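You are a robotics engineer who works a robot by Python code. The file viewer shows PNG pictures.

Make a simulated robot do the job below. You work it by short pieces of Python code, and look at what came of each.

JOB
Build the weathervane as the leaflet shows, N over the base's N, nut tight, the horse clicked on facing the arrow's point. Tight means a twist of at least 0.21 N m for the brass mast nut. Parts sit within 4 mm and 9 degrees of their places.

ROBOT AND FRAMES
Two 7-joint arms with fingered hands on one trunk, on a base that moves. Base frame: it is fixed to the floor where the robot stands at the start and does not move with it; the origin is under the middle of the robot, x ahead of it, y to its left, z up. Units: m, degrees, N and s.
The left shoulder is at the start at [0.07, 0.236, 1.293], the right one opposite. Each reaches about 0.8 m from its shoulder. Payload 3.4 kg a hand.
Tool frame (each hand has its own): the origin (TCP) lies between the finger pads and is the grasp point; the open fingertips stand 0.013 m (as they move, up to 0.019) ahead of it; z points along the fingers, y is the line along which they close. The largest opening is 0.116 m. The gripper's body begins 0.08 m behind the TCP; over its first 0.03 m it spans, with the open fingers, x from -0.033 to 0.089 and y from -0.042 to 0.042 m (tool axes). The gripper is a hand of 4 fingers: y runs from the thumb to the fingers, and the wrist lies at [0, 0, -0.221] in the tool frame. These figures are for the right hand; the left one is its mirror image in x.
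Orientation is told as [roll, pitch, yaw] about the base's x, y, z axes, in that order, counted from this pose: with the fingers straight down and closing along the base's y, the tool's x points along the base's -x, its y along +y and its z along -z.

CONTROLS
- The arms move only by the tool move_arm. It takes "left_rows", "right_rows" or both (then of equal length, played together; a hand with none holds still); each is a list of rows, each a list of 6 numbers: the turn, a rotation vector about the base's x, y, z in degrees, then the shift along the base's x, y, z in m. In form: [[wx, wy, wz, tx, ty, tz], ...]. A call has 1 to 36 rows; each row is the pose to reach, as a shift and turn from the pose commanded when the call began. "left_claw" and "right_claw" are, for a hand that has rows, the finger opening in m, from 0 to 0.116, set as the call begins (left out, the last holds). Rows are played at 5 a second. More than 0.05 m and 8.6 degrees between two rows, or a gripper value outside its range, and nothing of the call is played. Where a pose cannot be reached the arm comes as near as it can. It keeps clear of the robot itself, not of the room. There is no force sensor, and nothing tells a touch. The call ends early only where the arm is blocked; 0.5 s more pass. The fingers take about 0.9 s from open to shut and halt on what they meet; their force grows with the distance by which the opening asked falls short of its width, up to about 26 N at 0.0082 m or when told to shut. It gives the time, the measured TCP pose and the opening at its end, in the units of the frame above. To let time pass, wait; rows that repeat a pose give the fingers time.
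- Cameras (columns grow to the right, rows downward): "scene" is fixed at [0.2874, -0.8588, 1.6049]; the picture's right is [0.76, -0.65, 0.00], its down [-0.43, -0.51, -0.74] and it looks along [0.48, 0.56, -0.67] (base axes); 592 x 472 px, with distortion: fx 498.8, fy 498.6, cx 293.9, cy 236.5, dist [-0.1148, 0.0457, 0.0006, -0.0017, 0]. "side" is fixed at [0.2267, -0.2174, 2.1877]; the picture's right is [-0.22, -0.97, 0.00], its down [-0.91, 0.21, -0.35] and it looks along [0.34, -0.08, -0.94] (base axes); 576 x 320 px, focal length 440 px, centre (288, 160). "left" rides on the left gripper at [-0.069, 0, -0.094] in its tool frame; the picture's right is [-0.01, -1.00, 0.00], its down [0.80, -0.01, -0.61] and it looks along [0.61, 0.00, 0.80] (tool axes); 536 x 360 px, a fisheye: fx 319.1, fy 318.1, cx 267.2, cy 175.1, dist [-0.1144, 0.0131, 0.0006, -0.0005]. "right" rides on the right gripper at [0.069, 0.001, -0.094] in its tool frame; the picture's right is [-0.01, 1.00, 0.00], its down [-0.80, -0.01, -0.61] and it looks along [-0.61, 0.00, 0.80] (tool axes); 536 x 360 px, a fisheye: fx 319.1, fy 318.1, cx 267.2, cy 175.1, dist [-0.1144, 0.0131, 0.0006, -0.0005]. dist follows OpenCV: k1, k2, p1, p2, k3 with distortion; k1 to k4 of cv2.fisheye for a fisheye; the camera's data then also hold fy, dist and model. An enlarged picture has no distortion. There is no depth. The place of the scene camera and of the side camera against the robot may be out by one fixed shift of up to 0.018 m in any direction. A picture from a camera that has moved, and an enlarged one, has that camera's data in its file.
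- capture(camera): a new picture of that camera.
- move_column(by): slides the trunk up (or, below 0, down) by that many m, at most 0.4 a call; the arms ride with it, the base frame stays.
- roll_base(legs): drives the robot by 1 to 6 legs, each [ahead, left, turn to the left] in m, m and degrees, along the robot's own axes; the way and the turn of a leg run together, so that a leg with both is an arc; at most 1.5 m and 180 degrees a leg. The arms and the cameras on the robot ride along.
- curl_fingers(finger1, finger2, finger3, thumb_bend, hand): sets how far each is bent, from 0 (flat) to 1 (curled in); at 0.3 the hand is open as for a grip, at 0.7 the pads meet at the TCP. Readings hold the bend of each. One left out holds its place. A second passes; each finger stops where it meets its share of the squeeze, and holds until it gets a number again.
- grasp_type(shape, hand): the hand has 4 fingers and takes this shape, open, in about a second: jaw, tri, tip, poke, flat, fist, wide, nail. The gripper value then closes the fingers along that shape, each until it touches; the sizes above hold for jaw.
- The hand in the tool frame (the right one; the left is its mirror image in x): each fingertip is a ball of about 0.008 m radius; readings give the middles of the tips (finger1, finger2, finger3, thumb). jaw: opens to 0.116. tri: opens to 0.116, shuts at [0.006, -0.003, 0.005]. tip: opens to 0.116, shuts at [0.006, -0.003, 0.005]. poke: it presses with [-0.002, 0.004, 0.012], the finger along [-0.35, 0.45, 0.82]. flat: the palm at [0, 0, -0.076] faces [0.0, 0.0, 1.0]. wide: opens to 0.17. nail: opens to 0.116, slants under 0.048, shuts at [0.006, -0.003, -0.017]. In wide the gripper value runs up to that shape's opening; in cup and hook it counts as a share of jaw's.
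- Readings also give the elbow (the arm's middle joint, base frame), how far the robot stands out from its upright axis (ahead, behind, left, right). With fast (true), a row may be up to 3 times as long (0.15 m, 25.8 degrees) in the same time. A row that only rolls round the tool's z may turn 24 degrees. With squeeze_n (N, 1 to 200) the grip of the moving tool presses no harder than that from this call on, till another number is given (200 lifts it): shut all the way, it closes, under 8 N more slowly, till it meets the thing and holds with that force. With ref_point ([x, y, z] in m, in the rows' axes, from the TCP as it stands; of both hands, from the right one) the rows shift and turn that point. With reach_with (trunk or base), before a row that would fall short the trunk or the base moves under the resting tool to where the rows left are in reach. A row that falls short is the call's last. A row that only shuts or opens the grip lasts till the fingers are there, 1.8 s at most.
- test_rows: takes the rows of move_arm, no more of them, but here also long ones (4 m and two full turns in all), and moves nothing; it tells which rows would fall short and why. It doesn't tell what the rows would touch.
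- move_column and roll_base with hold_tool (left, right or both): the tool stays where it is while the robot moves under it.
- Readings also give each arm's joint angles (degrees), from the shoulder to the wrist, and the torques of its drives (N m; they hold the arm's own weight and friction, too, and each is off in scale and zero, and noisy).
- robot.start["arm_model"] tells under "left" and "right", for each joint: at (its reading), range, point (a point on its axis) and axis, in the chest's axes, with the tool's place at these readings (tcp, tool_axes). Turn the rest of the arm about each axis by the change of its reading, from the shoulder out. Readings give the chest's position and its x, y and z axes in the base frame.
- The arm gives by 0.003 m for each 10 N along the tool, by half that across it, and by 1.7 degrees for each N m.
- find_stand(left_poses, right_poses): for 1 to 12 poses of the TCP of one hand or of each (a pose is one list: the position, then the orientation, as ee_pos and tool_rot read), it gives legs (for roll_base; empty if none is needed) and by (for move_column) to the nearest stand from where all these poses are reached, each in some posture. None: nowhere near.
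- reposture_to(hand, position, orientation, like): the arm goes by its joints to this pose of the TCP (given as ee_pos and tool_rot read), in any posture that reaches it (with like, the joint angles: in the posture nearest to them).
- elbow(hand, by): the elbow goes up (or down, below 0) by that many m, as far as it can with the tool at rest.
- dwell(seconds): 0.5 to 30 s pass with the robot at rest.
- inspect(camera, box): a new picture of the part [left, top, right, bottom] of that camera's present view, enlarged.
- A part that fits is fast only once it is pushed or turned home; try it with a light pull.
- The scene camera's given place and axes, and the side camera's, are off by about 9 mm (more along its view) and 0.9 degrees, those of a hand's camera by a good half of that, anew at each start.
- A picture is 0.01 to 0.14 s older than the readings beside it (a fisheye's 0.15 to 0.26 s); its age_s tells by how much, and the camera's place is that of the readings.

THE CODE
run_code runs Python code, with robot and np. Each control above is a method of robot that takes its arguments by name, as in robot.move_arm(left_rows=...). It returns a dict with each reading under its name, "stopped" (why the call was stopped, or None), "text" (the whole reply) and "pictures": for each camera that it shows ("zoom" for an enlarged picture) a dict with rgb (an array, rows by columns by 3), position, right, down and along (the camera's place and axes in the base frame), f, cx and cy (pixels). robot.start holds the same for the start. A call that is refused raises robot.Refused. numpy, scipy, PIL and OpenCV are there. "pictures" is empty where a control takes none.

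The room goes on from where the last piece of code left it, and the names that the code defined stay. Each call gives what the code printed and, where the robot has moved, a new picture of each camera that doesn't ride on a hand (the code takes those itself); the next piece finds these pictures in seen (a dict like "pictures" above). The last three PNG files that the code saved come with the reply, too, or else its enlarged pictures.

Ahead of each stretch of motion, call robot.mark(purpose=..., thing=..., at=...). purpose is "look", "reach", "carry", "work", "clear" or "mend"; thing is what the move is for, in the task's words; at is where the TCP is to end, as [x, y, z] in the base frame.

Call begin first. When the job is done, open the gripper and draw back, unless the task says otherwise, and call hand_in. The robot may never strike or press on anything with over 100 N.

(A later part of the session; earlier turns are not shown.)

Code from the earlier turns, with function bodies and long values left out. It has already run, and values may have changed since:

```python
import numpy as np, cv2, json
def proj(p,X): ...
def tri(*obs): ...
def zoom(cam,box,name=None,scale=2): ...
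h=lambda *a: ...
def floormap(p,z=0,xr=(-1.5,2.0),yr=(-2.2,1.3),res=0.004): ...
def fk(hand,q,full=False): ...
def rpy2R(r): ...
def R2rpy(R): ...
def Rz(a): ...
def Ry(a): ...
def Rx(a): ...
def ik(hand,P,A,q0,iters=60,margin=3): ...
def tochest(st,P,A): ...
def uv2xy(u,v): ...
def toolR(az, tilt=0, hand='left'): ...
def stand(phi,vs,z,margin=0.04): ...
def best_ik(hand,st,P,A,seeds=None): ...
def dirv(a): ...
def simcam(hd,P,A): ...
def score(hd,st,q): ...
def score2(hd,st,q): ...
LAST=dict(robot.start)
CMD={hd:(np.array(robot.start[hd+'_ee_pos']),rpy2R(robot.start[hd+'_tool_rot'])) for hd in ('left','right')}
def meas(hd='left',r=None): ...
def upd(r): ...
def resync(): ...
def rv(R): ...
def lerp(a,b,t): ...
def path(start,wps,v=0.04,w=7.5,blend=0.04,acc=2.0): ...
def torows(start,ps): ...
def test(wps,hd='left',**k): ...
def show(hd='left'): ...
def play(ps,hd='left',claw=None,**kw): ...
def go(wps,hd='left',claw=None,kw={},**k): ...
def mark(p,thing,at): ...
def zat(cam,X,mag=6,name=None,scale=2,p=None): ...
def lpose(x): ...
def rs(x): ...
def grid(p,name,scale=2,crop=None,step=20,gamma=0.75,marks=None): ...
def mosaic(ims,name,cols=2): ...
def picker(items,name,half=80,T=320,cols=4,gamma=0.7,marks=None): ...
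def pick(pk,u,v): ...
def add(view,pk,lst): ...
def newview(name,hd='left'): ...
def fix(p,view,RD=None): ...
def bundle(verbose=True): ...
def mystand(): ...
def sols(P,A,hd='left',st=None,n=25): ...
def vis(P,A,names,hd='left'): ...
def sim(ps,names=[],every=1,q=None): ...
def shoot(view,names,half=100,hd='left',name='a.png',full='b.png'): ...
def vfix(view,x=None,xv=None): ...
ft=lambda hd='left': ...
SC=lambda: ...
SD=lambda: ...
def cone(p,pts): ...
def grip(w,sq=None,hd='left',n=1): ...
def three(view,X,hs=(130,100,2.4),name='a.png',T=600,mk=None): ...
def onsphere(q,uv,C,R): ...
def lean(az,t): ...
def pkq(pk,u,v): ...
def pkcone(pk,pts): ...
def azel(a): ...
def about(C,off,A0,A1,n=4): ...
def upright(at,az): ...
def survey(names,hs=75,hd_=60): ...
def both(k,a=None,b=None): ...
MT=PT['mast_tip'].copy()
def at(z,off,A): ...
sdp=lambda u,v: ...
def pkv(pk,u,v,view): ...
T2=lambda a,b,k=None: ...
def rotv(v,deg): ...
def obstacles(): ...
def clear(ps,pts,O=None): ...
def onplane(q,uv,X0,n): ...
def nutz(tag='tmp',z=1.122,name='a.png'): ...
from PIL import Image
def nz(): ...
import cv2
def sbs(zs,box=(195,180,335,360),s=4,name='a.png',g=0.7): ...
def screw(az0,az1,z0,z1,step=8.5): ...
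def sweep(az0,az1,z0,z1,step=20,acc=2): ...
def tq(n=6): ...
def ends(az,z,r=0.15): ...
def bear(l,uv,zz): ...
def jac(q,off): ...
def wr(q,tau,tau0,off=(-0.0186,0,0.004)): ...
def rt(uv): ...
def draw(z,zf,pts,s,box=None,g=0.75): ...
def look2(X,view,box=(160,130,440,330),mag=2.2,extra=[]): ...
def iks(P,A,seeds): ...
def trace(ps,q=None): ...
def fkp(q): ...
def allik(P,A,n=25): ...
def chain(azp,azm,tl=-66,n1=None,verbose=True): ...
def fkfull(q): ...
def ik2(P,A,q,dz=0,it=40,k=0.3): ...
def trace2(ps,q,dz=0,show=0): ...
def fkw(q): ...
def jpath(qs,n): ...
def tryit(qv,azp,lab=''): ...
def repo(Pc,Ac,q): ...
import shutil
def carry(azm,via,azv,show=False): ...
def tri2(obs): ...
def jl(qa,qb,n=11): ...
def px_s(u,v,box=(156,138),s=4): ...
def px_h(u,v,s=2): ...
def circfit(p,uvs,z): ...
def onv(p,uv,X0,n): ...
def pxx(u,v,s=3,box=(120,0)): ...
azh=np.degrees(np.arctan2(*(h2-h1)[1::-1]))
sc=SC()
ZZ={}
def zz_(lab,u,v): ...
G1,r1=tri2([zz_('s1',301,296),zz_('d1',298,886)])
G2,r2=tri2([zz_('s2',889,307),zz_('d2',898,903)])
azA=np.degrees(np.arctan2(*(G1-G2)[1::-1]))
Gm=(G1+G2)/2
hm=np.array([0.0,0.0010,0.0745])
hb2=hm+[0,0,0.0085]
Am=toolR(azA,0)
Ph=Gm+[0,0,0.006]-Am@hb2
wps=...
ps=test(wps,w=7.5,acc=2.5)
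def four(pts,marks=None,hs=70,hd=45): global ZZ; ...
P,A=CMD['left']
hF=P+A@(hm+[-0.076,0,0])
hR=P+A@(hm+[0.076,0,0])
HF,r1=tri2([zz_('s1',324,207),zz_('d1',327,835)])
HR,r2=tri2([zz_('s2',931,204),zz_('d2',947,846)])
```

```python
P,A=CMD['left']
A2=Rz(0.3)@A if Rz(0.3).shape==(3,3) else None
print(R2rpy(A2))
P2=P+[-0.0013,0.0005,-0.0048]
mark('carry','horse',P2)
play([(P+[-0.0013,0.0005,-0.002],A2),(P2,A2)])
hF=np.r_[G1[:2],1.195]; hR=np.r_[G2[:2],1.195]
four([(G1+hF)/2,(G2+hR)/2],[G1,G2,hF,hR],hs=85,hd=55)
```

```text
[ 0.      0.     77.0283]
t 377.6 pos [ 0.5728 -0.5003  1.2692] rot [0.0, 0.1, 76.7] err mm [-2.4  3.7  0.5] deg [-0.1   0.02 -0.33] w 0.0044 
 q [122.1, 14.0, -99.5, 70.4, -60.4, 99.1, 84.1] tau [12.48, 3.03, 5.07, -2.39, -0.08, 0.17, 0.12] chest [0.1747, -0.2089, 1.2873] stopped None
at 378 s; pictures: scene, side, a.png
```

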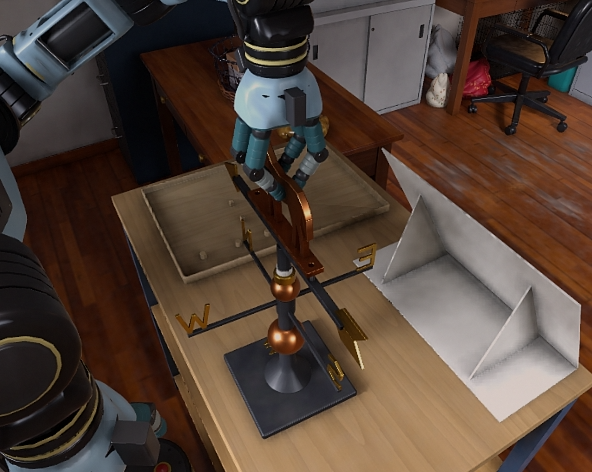

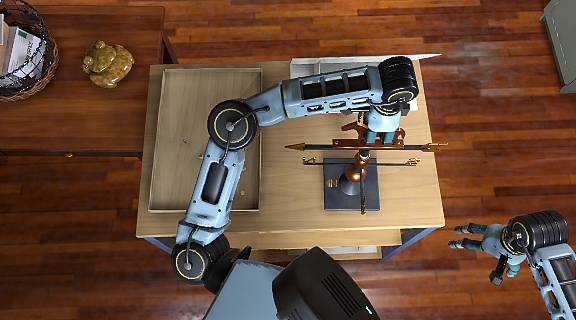

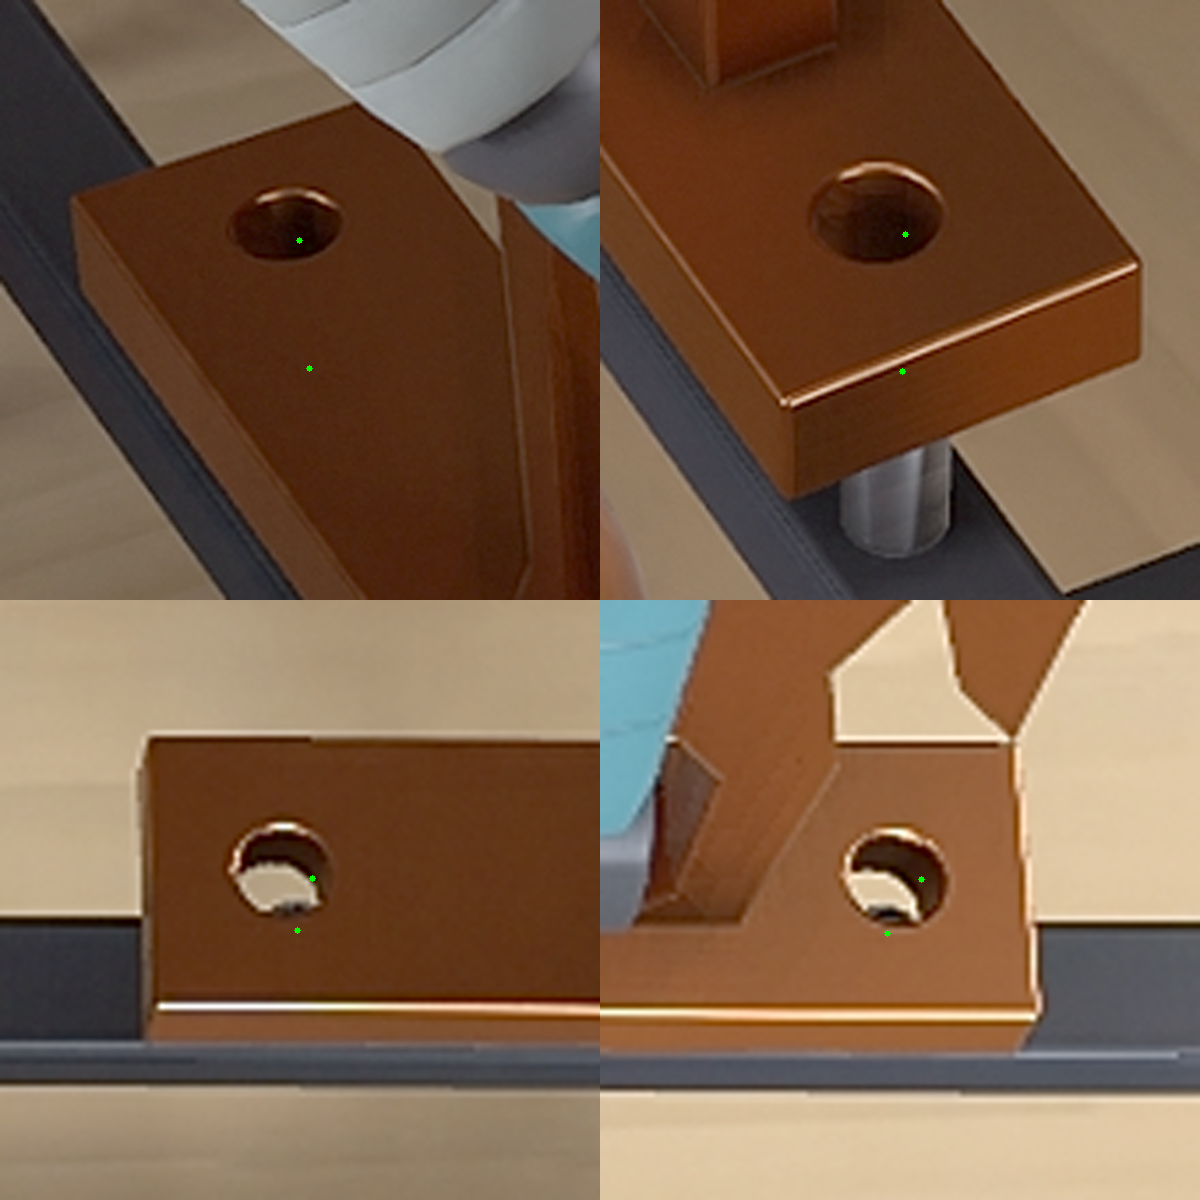

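```python
HF,r1=tri2([zz_('s1',285,224),zz_('d1',283,869)]); HR,r2=tri2([zz_('s2',877,213),zz_('d2',895,877)])
print(HF,r1,HR,r2,np.linalg.norm(HF-HR))
print('off F',(HF-G1)*1000,'off R',(HR-G2)*1000)
print('az',np.degrees(np.arctan2(*(HF-HR)[1::-1])),azA)
```

```text
[ 0.5938 -0.4282  1.1949] [np.float64(0.39), np.float64(0.39)] [ 0.5583 -0.5762  1.1952] [np.float64(0.34), np.float64(0.34)] 0.1522006049215731
off F [ 0.8371  2.0983 10.1736] off R [ 0.199   2.0617 10.8489]
az 76.49771817030874 76.72834229540632
at 378 s; pictures: none, as the robot has not moved
```

```python
P,A=CMD['left']
t_h=LAST['left_joint torques']
d=np.array([-0.0004,-0.0016,0])
ps=[(P+d+[0,0,-z],A) for z in (0.0005,0.002,0.004,0.006)]
mark('carry','horse',ps[-1][0])
play(ps)
print(wr(LAST['left_joint angles'],LAST['left_joint torques'],t_h,off=hm))
hF=np.r_[G1[:2],1.189]; hR=np.r_[G2[:2],1.189]
four([G1,G2],[G1,G2,hF,hR],hs=85,hd=55)
```

```text
t 379.0 pos [ 0.5724 -0.5023  1.2637] rot [0.0, 0.0, 76.8] err mm [-2.4  3.3  1. ] deg [ 0.    0.   -0.23] w 0.0044 
 q [121.6, 14.0, -99.8, 70.8, -60.7, 98.4, 84.4] tau [12.15, 2.86, 5.24, -2.28, -0.11, 0.07, 0.13] chest [0.1746, -0.2091, 1.2873] stopped None
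(array([ 0.3713, -0.0131,  0.5014]), array([ 0.0231, -0.0207,  0.0087]), np.float64(0.02994672136448268))
at 379 s; pictures: scene, side, a.png
```

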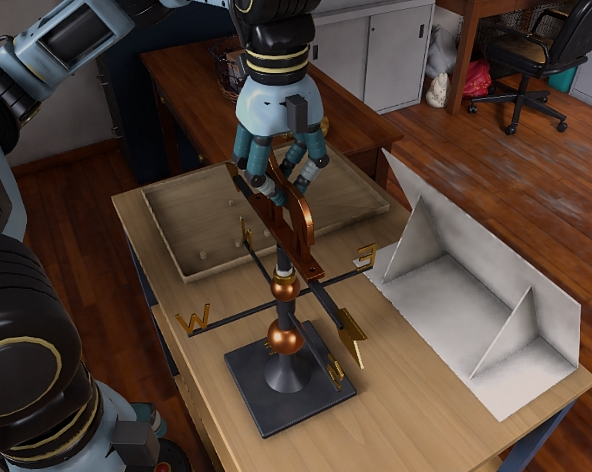

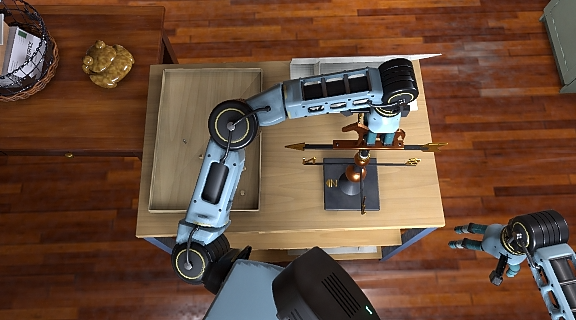

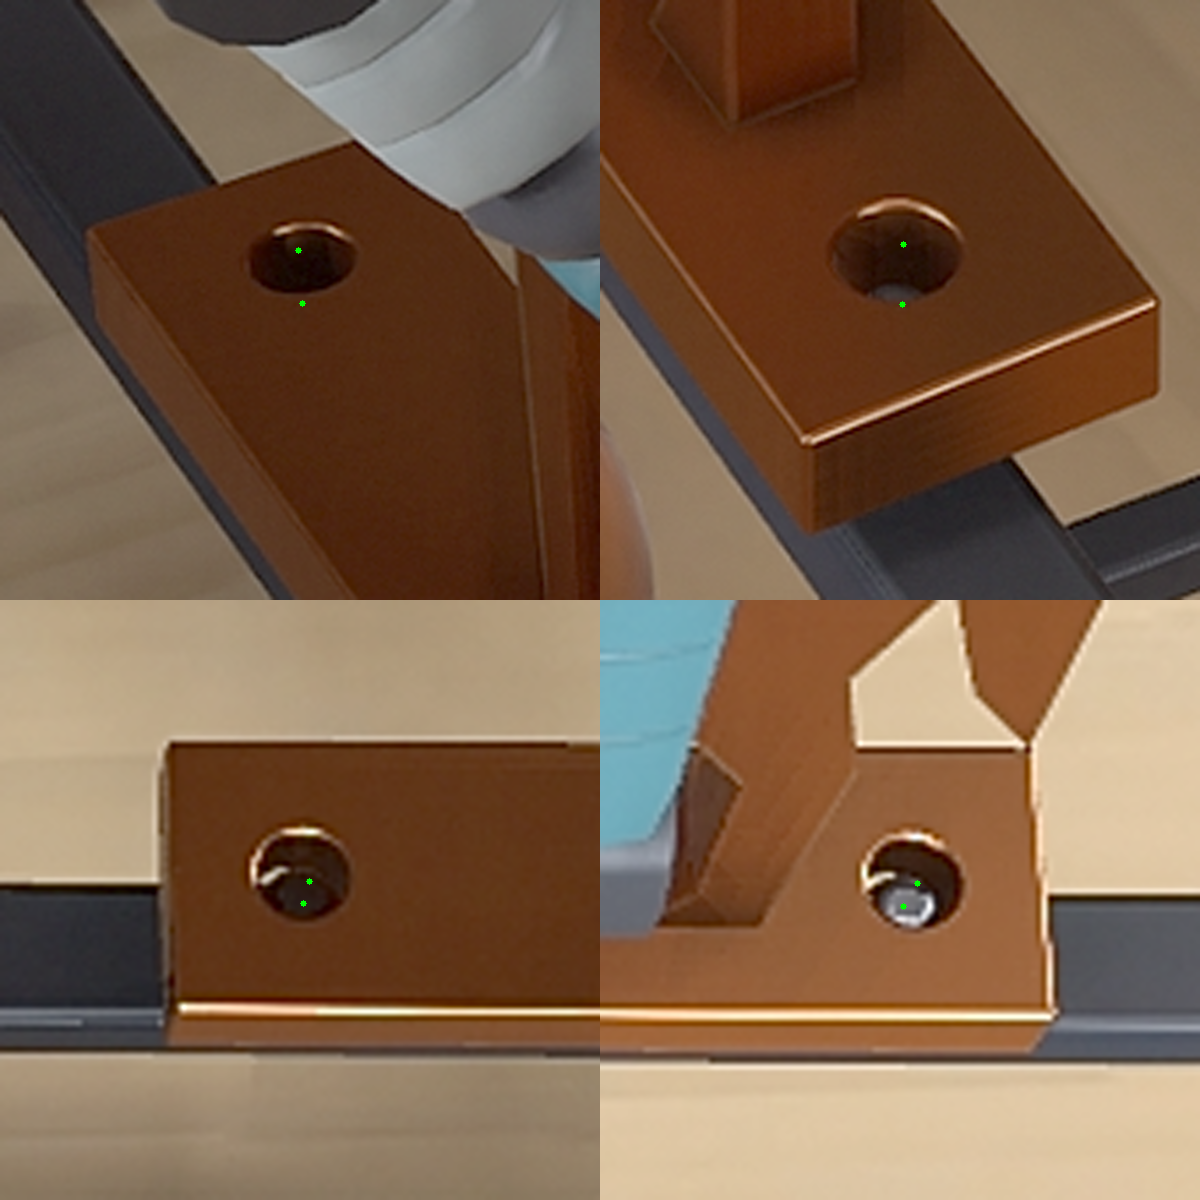

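```python
P,A=CMD['left']; Pe=P.copy()
ps=[(P+[0,0,-z],A) for z in (0.003,0.006,0.009,0.0115)]
mark('work','horse',ps[-1][0])
play(ps)
print(wr(LAST['left_joint angles'],LAST['left_joint torques'],t_h,off=hm))
hF=np.r_[G1[:2],1.1815]; hR=np.r_[G2[:2],1.1815]
four([G1-[0,0,0.004],G2-[0,0,0.004]],[G1,G2,hF,hR],hs=85,hd=55)
```

```text
t 380.1 pos [ 0.5709 -0.5022  1.2553] rot [-0.2, 0.1, 76.7] err mm [-3.9  3.4  4.1] deg [-0.14 -0.17 -0.33] w 0.0047 
 q [120.9, 14.4, -100.0, 71.9, -61.2, 97.4, 84.7] tau [8.07, 1.27, 2.52, -1.34, -0.09, 0.1, 0.13] chest [0.1748, -0.2096, 1.2886] stopped None
(array([ 0.4309, -0.0347,  9.9517]), array([0.0433, 0.0286, 0.0105]), np.float64(0.029955662490405103))
at 380 s; pictures: scene, side, a.png
```

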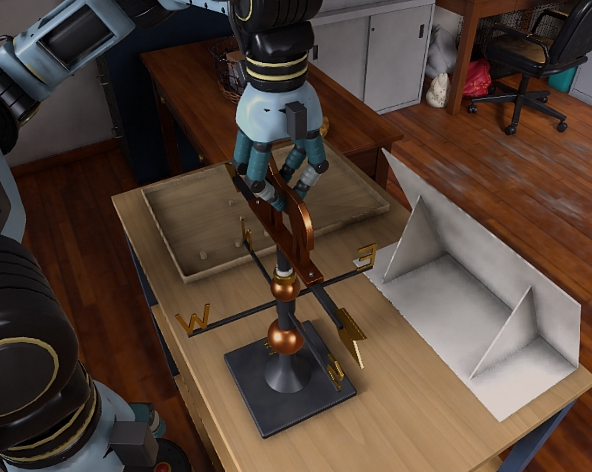

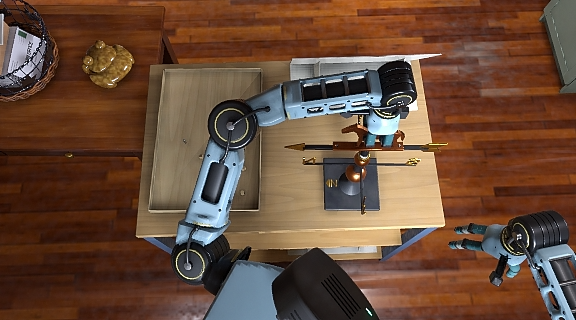

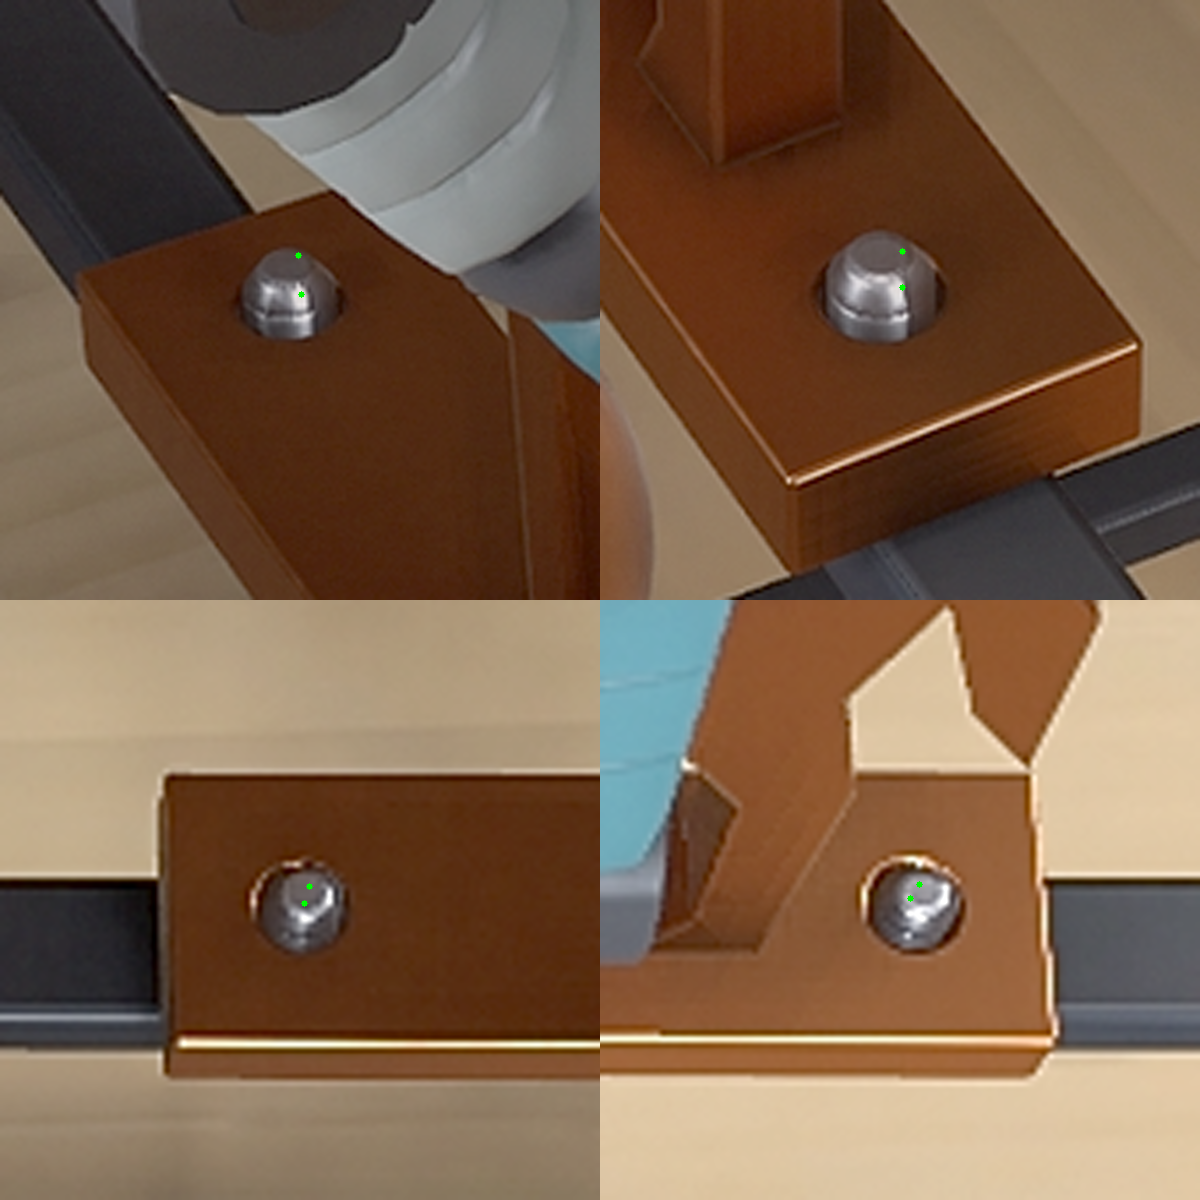

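```python
P,A=CMD['left']
mark('work','horse',P+[0,0,-0.0055])
play([(P+[0,0,-z],A) for z in (0.003,0.0055)])
print(wr(LAST['left_joint angles'],LAST['left_joint torques'],t_h,off=hm))
four([G1-[0,0,0.004],G2-[0,0,0.004]],[G1,G2,hF,hR],hs=85,hd=55); shutil.copy('a.png','c.png')
zp0=fix(zat('scene',np.r_[MT[:2],1.135],6,p=sc),'scene')
```

```text
t 381.0 pos [ 0.5702 -0.5013  1.2545] rot [-0.2, 0.3, 76.8] err mm [-4.6  4.3  8.8] deg [-0.34 -0.13 -0.23] w 0.0052 
 q [120.8, 14.4, -100.0, 71.9, -61.3, 97.1, 84.8] tau [3.33, -0.58, -0.74, 0.64, 0.23, 0.28, 0.09] chest [0.1727, -0.2078, 1.2884] stopped None
(array([ 0.0014,  1.1978, 21.6114]), array([ 0.0755,  0.0194, -0.0287]), np.float64(0.029998926978772364))
at 381 s; pictures: scene, side, a.png, c.png
```

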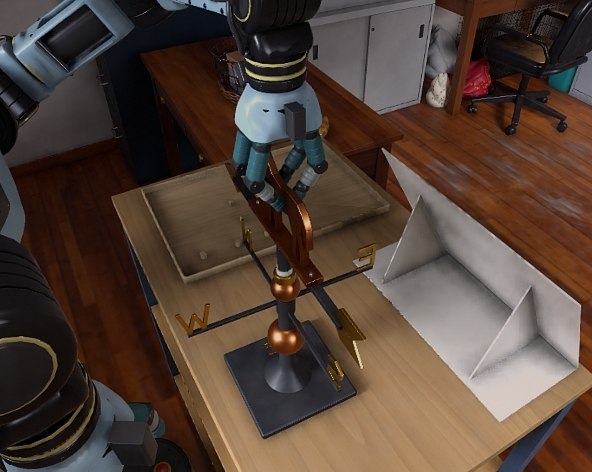

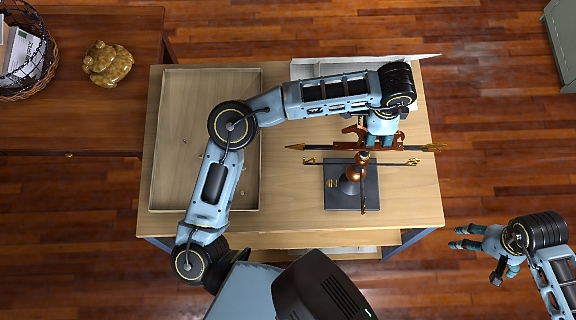

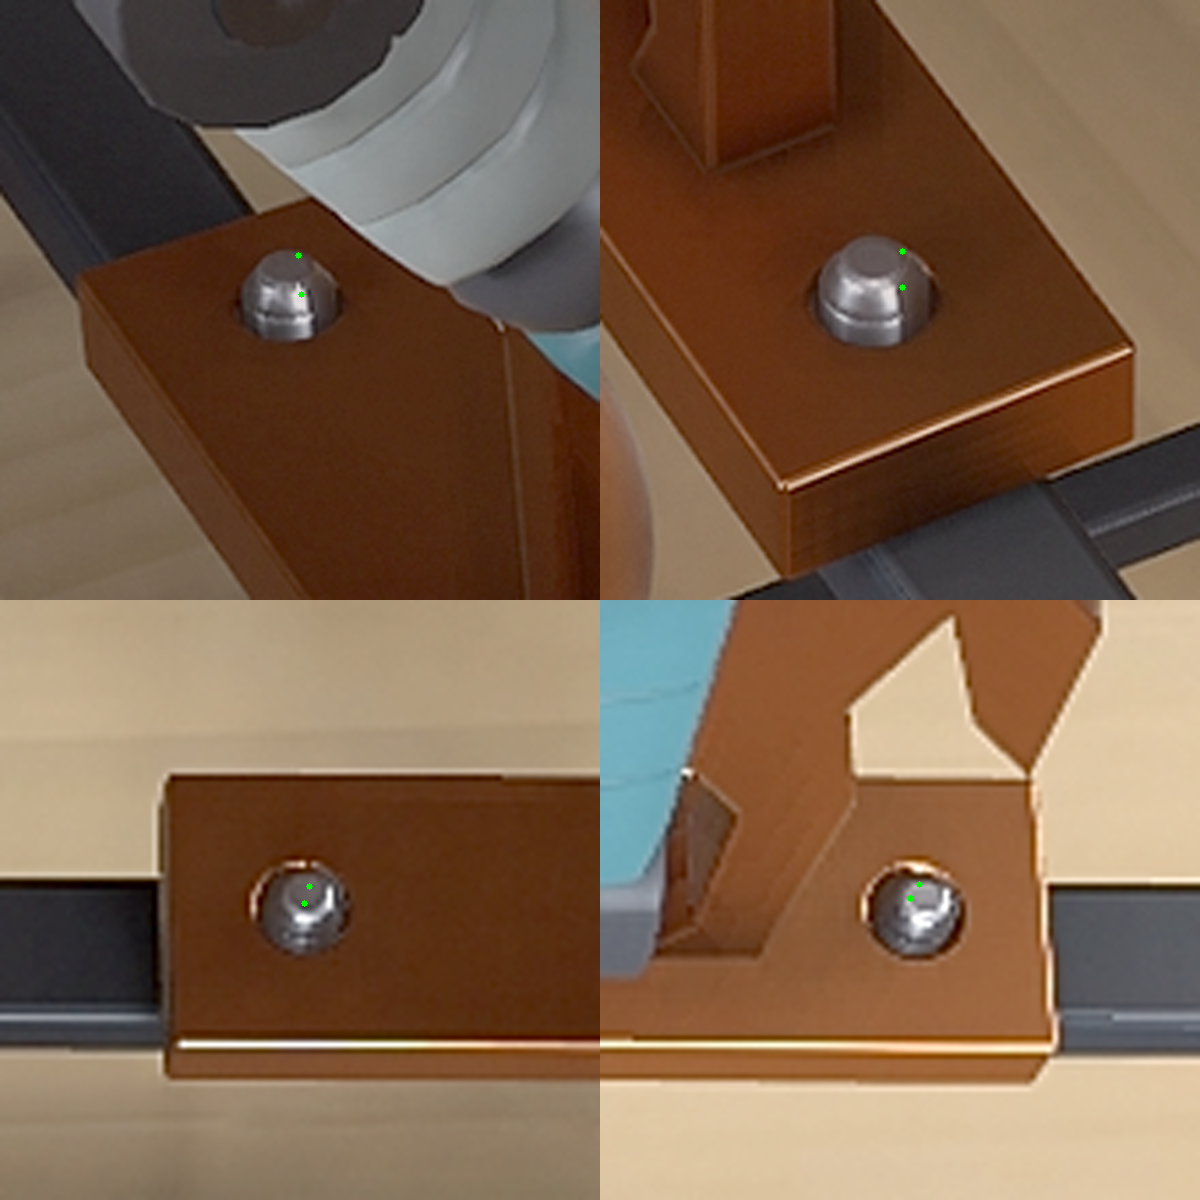

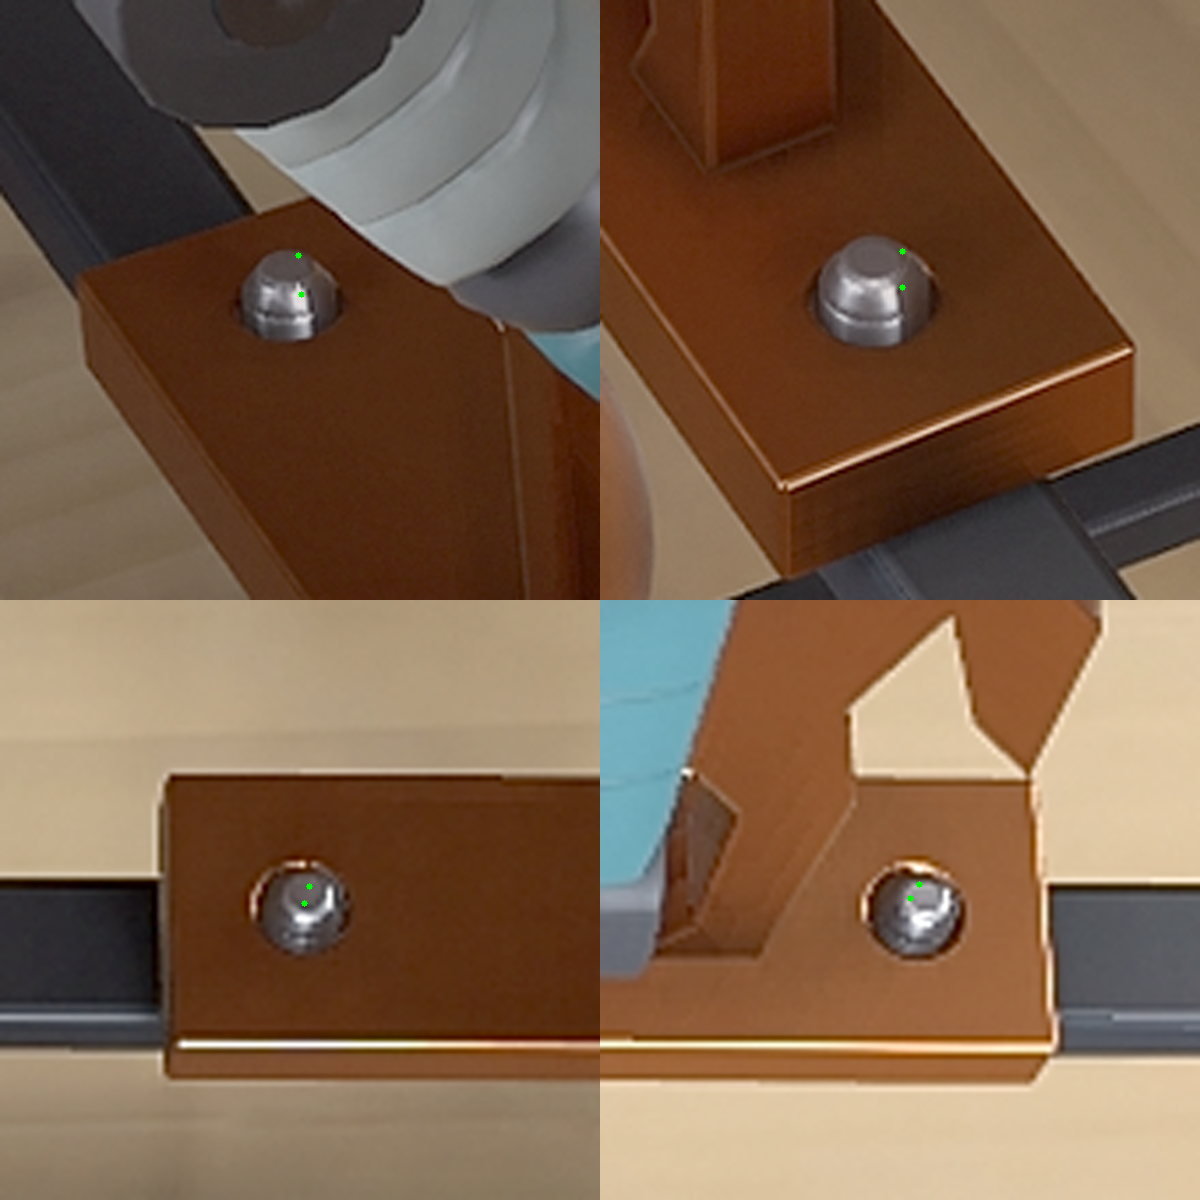

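```python
P,A=CMD['left']
mark('work','horse',P+[0,0,0.013])
play([(P+[0,0,z],A) for z in (0.005,0.009,0.0115,0.013)])
print(wr(LAST['left_joint angles'],LAST['left_joint torques'],t_h,off=hm))
four([G1-[0,0,0.004],G2-[0,0,0.004]],[G1,G2,hF,hR],hs=85,hd=55)
zp1=fix(zat('scene',np.r_[MT[:2],1.135],6,p=sc),'scene')
Image.fromarray(np.hstack([draw(z,z,[],3,(200,130,400,380),g=0.6) for z in (zp0,zp1)])).save('b.png')
```

```text
t 382.2 pos [ 0.5713 -0.5022  1.2582] rot [0.0, -0.2, 76.7] err mm [-3.5  3.4 -0.5] deg [ 0.19 -0.05 -0.33] w 0.0055 
 q [121.1, 14.2, -99.8, 71.5, -61.0, 98.0, 84.7] tau [13.42, 3.21, 5.56, -2.57, -0.21, 0.08, 0.13] chest [0.1754, -0.2094, 1.2876] stopped None
(array([ 0.2898, -0.3   , -1.7602]), array([ 0.0294, -0.0374,  0.0085]), np.float64(0.029925692467433096))
at 382 s; pictures: scene, side, a.png, b.png
```

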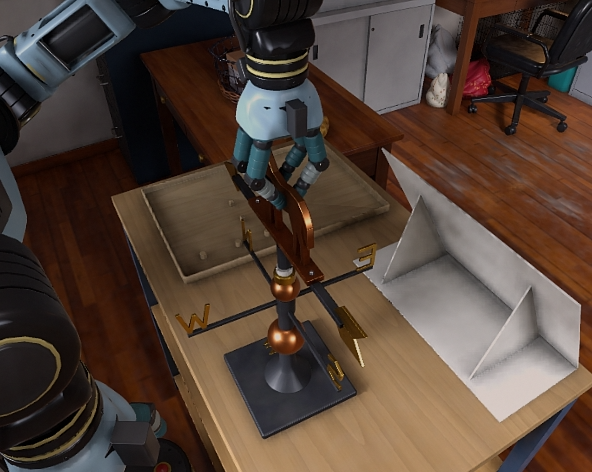

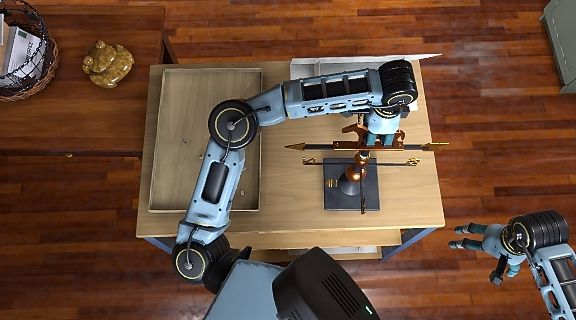

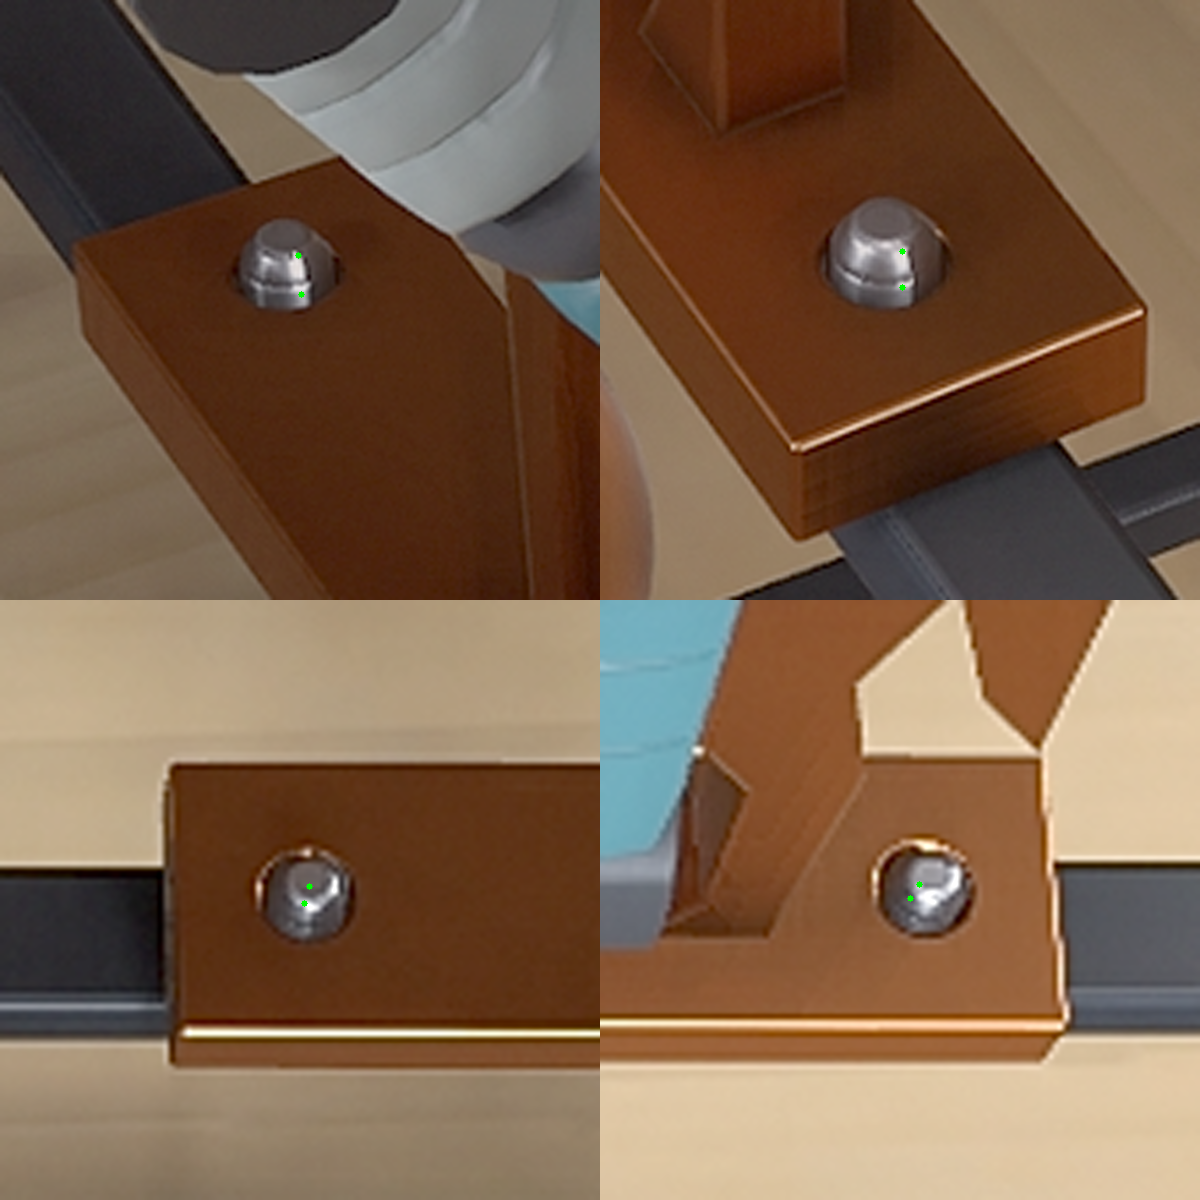

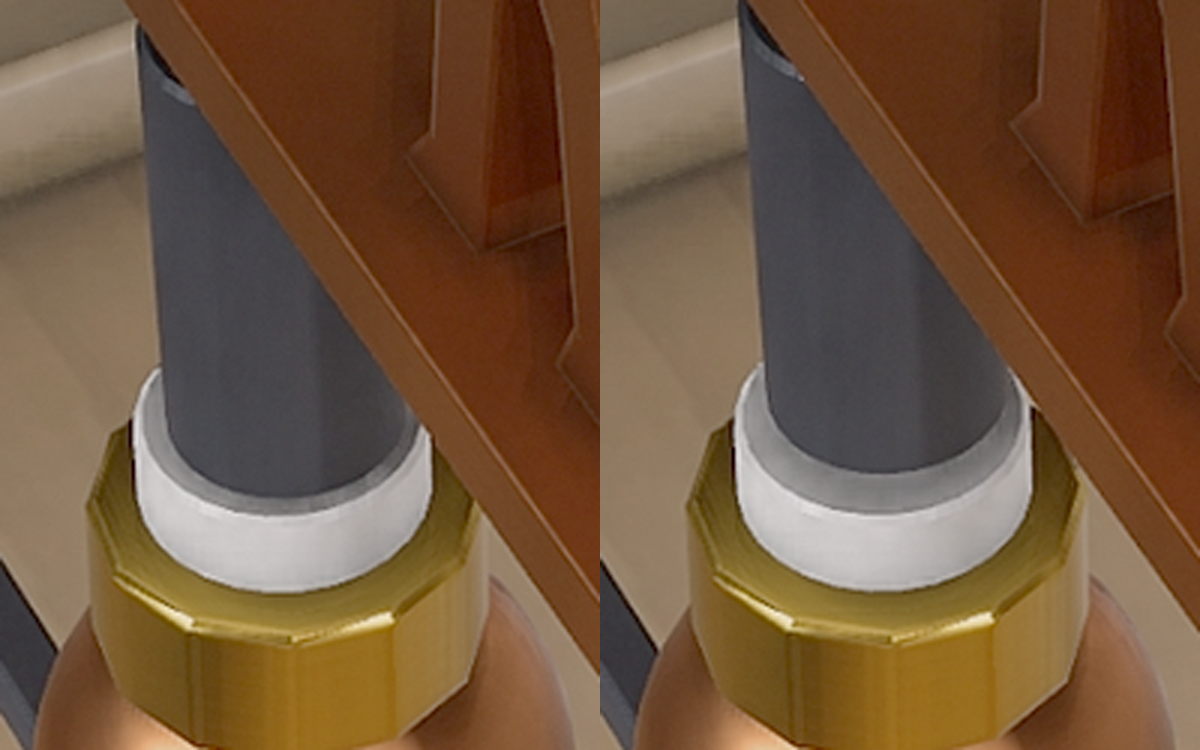

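```python
P,A=CMD['left']
P0=P+np.array([0,0,-0.0035])
for top in (1.31,1.33,1.35):
    wps=[(np.array([P[0],P[1],top]),A,0.02,0.01)]
    test(wps)
wps=[(np.array([P[0],P[1],1.325]),A,0.02,0.015),(np.array([0.66,-0.36,1.34]),A,0.04)]
test(wps)
for tgt in ([0.70,-0.25,1.33],[0.55,-0.25,1.35],[0.62,-0.2,1.35],[0.68,-0.50,1.33]):
    test([(np.array([P[0],P[1],1.33]),A,0.02,0.015),(np.array(tgt),A,0.04)])
s=robot.capture(camera='scene')['pictures']['scene'];Image.fromarray(s['rgb']).resize((1184,944)).save('a.png')
s=robot.capture(camera='side')['pictures']['side'];Image.fromarray(s['rgb']).resize((1152,640)).save('b.png')
s=robot.capture(camera='left')['pictures']['left'];Image.fromarray(s['rgb']).resize((1072,720)).save('c.png')
```

```text
5 rows: every row is in reach
left fingertips at the last pose, as now bent (base frame): [[0.566, -0.482, 1.306], [0.557, -0.519, 1.306], [0.574, -0.523, 1.307], [0.583, -0.486, 1.307]]
6 rows: every row is in reach
left fingertips at the last pose, as now bent (base frame): [[0.566, -0.482, 1.326], [0.557, -0.519, 1.326], [0.574, -0.523, 1.327], [0.583, -0.486, 1.327]]
7 rows: every row is in reach
left fingertips at the last pose, as now bent (base frame): [[0.566, -0.482, 1.346], [0.557, -0.519, 1.346], [0.574, -0.523, 1.347], [0.583, -0.486, 1.347]]
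10 rows: every row is in reach
left fingertips at the last pose, as now bent (base frame): [[0.651, -0.336, 1.336], [0.643, -0.373, 1.336], [0.659, -0.377, 1.337], [0.668, -0.34, 1.337]]
13 rows: every row is in reach
left fingertips at the last pose, as now bent (base frame): [[0.691, -0.226, 1.326], [0.683, -0.263, 1.326], [0.699, -0.267, 1.327], [0.708, -0.23, 1.327]]
12 rows: every row is in reach
left fingertips at the last pose, as now bent (base frame): [[0.541, -0.226, 1.346], [0.533, -0.263, 1.346], [0.549, -0.267, 1.347], [0.558, -0.23, 1.347]]
14 rows: every row is in reach
left fingertips at the last pose, as now bent (base frame): [[0.611, -0.176, 1.346], [0.603, -0.213, 1.346], [0.619, -0.217, 1.347], [0.628, -0.18, 1.347]]
8 rows: every row is in reach
left fingertips at the last pose, as now bent (base frame): [[0.671, -0.476, 1.326], [0.663, -0.513, 1.326], [0.679, -0.517, 1.327], [0.688, -0.48, 1.327]]
at 382 s; pictures: scene, side, a.png, b.png, c.png
```

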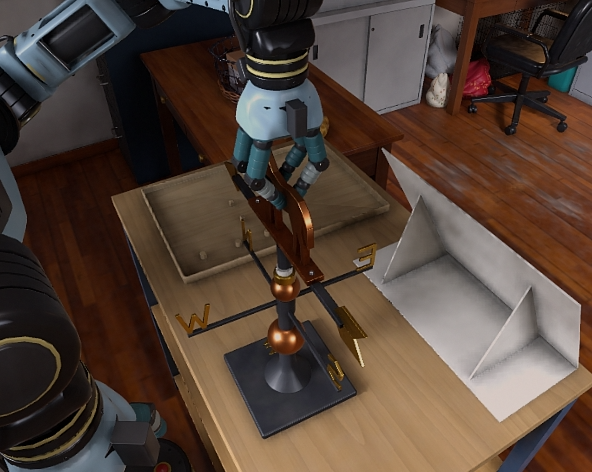

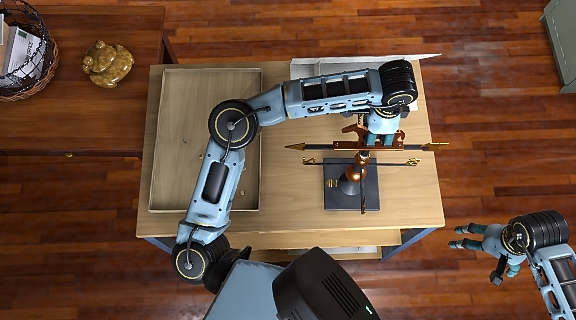

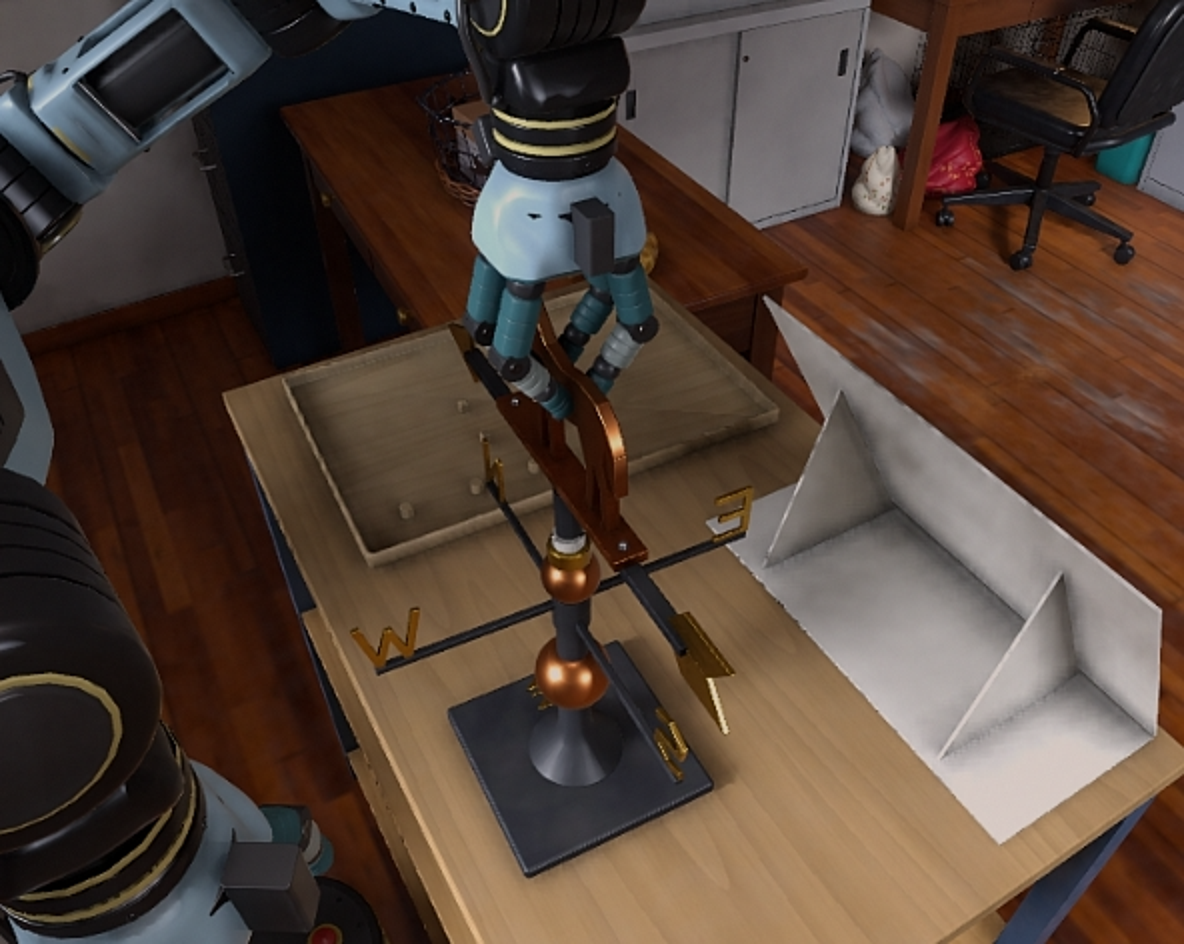

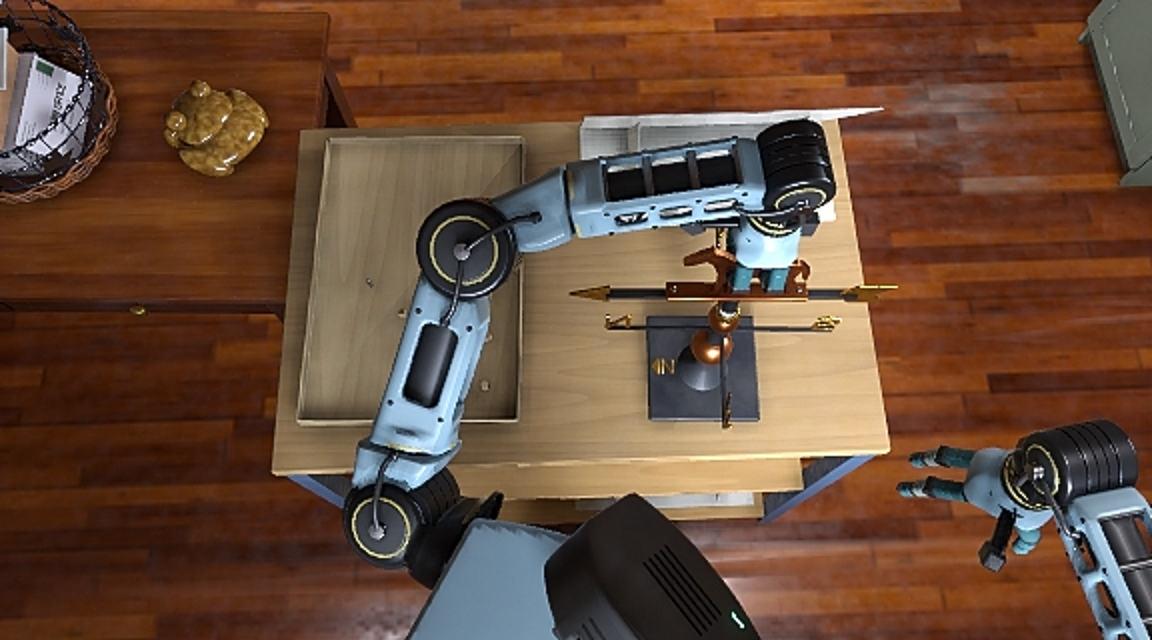

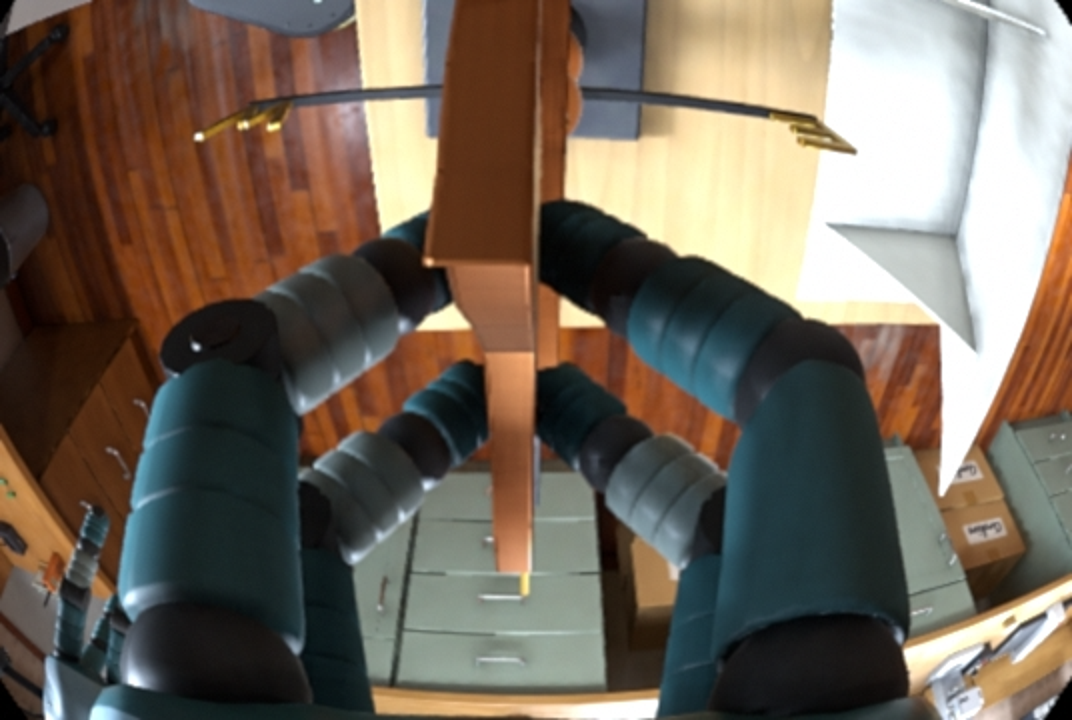

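```python
P,A=CMD['left']
P0=P+np.array([0,0,-0.0035])
mark('work','horse',P0)
play([(P+np.array([0,0,-0.002]),A),(P0,A)])
mark('clear','horse',[P0[0],P0[1],1.345])
grip(0.045,200)
zs=zat('scene',np.array([0.5751,-0.5048,1.14]),6,p=sc)
Image.fromarray(zs['rgb']).resize((1184,944),Image.LANCZOS).save('a.png')
s=robot.capture(camera='left')['pictures']['left'];Image.fromarray(s['rgb']).resize((1072,720)).save('b.png')
```

```text
t 383.0 pos [ 0.5709 -0.5021  1.2557] rot [0.0, -0.1, 76.7] err mm [-3.9  3.5  0.5] deg [ 0.1  -0.02 -0.33] w 0.0055 
 q [120.9, 14.4, -99.9, 71.9, -61.2, 97.6, 84.8] tau [12.01, 3.0, 5.04, -2.83, -0.25, 0.13, 0.07] chest [0.1755, -0.2094, 1.2878] stopped None
t 384.1 pos [ 0.5705 -0.5019  1.2556] rot [-0.1, -0.1, 76.7] err mm [-4.3  3.7  0.4] deg [ 0.07 -0.12 -0.33] w 0.0436 
 q [120.9, 14.4, -99.9, 72.1, -61.2, 97.6, 84.9] tau [11.8, 2.54, 4.77, -2.25, -0.08, 0.1, 0.12] chest [0.1753, -0.2092, 1.2878] stopped None
[[-0.0197, 0.03, 0.0052], [0.019, 0.0301, 0.0046], [0.0191, -0.0302, 0.0049], [-0.0198, -0.0303, 0.0046]] [0.55, 0.55, 0.55, 0.55]
at 384 s; pictures: scene, side, a.png, b.png
```

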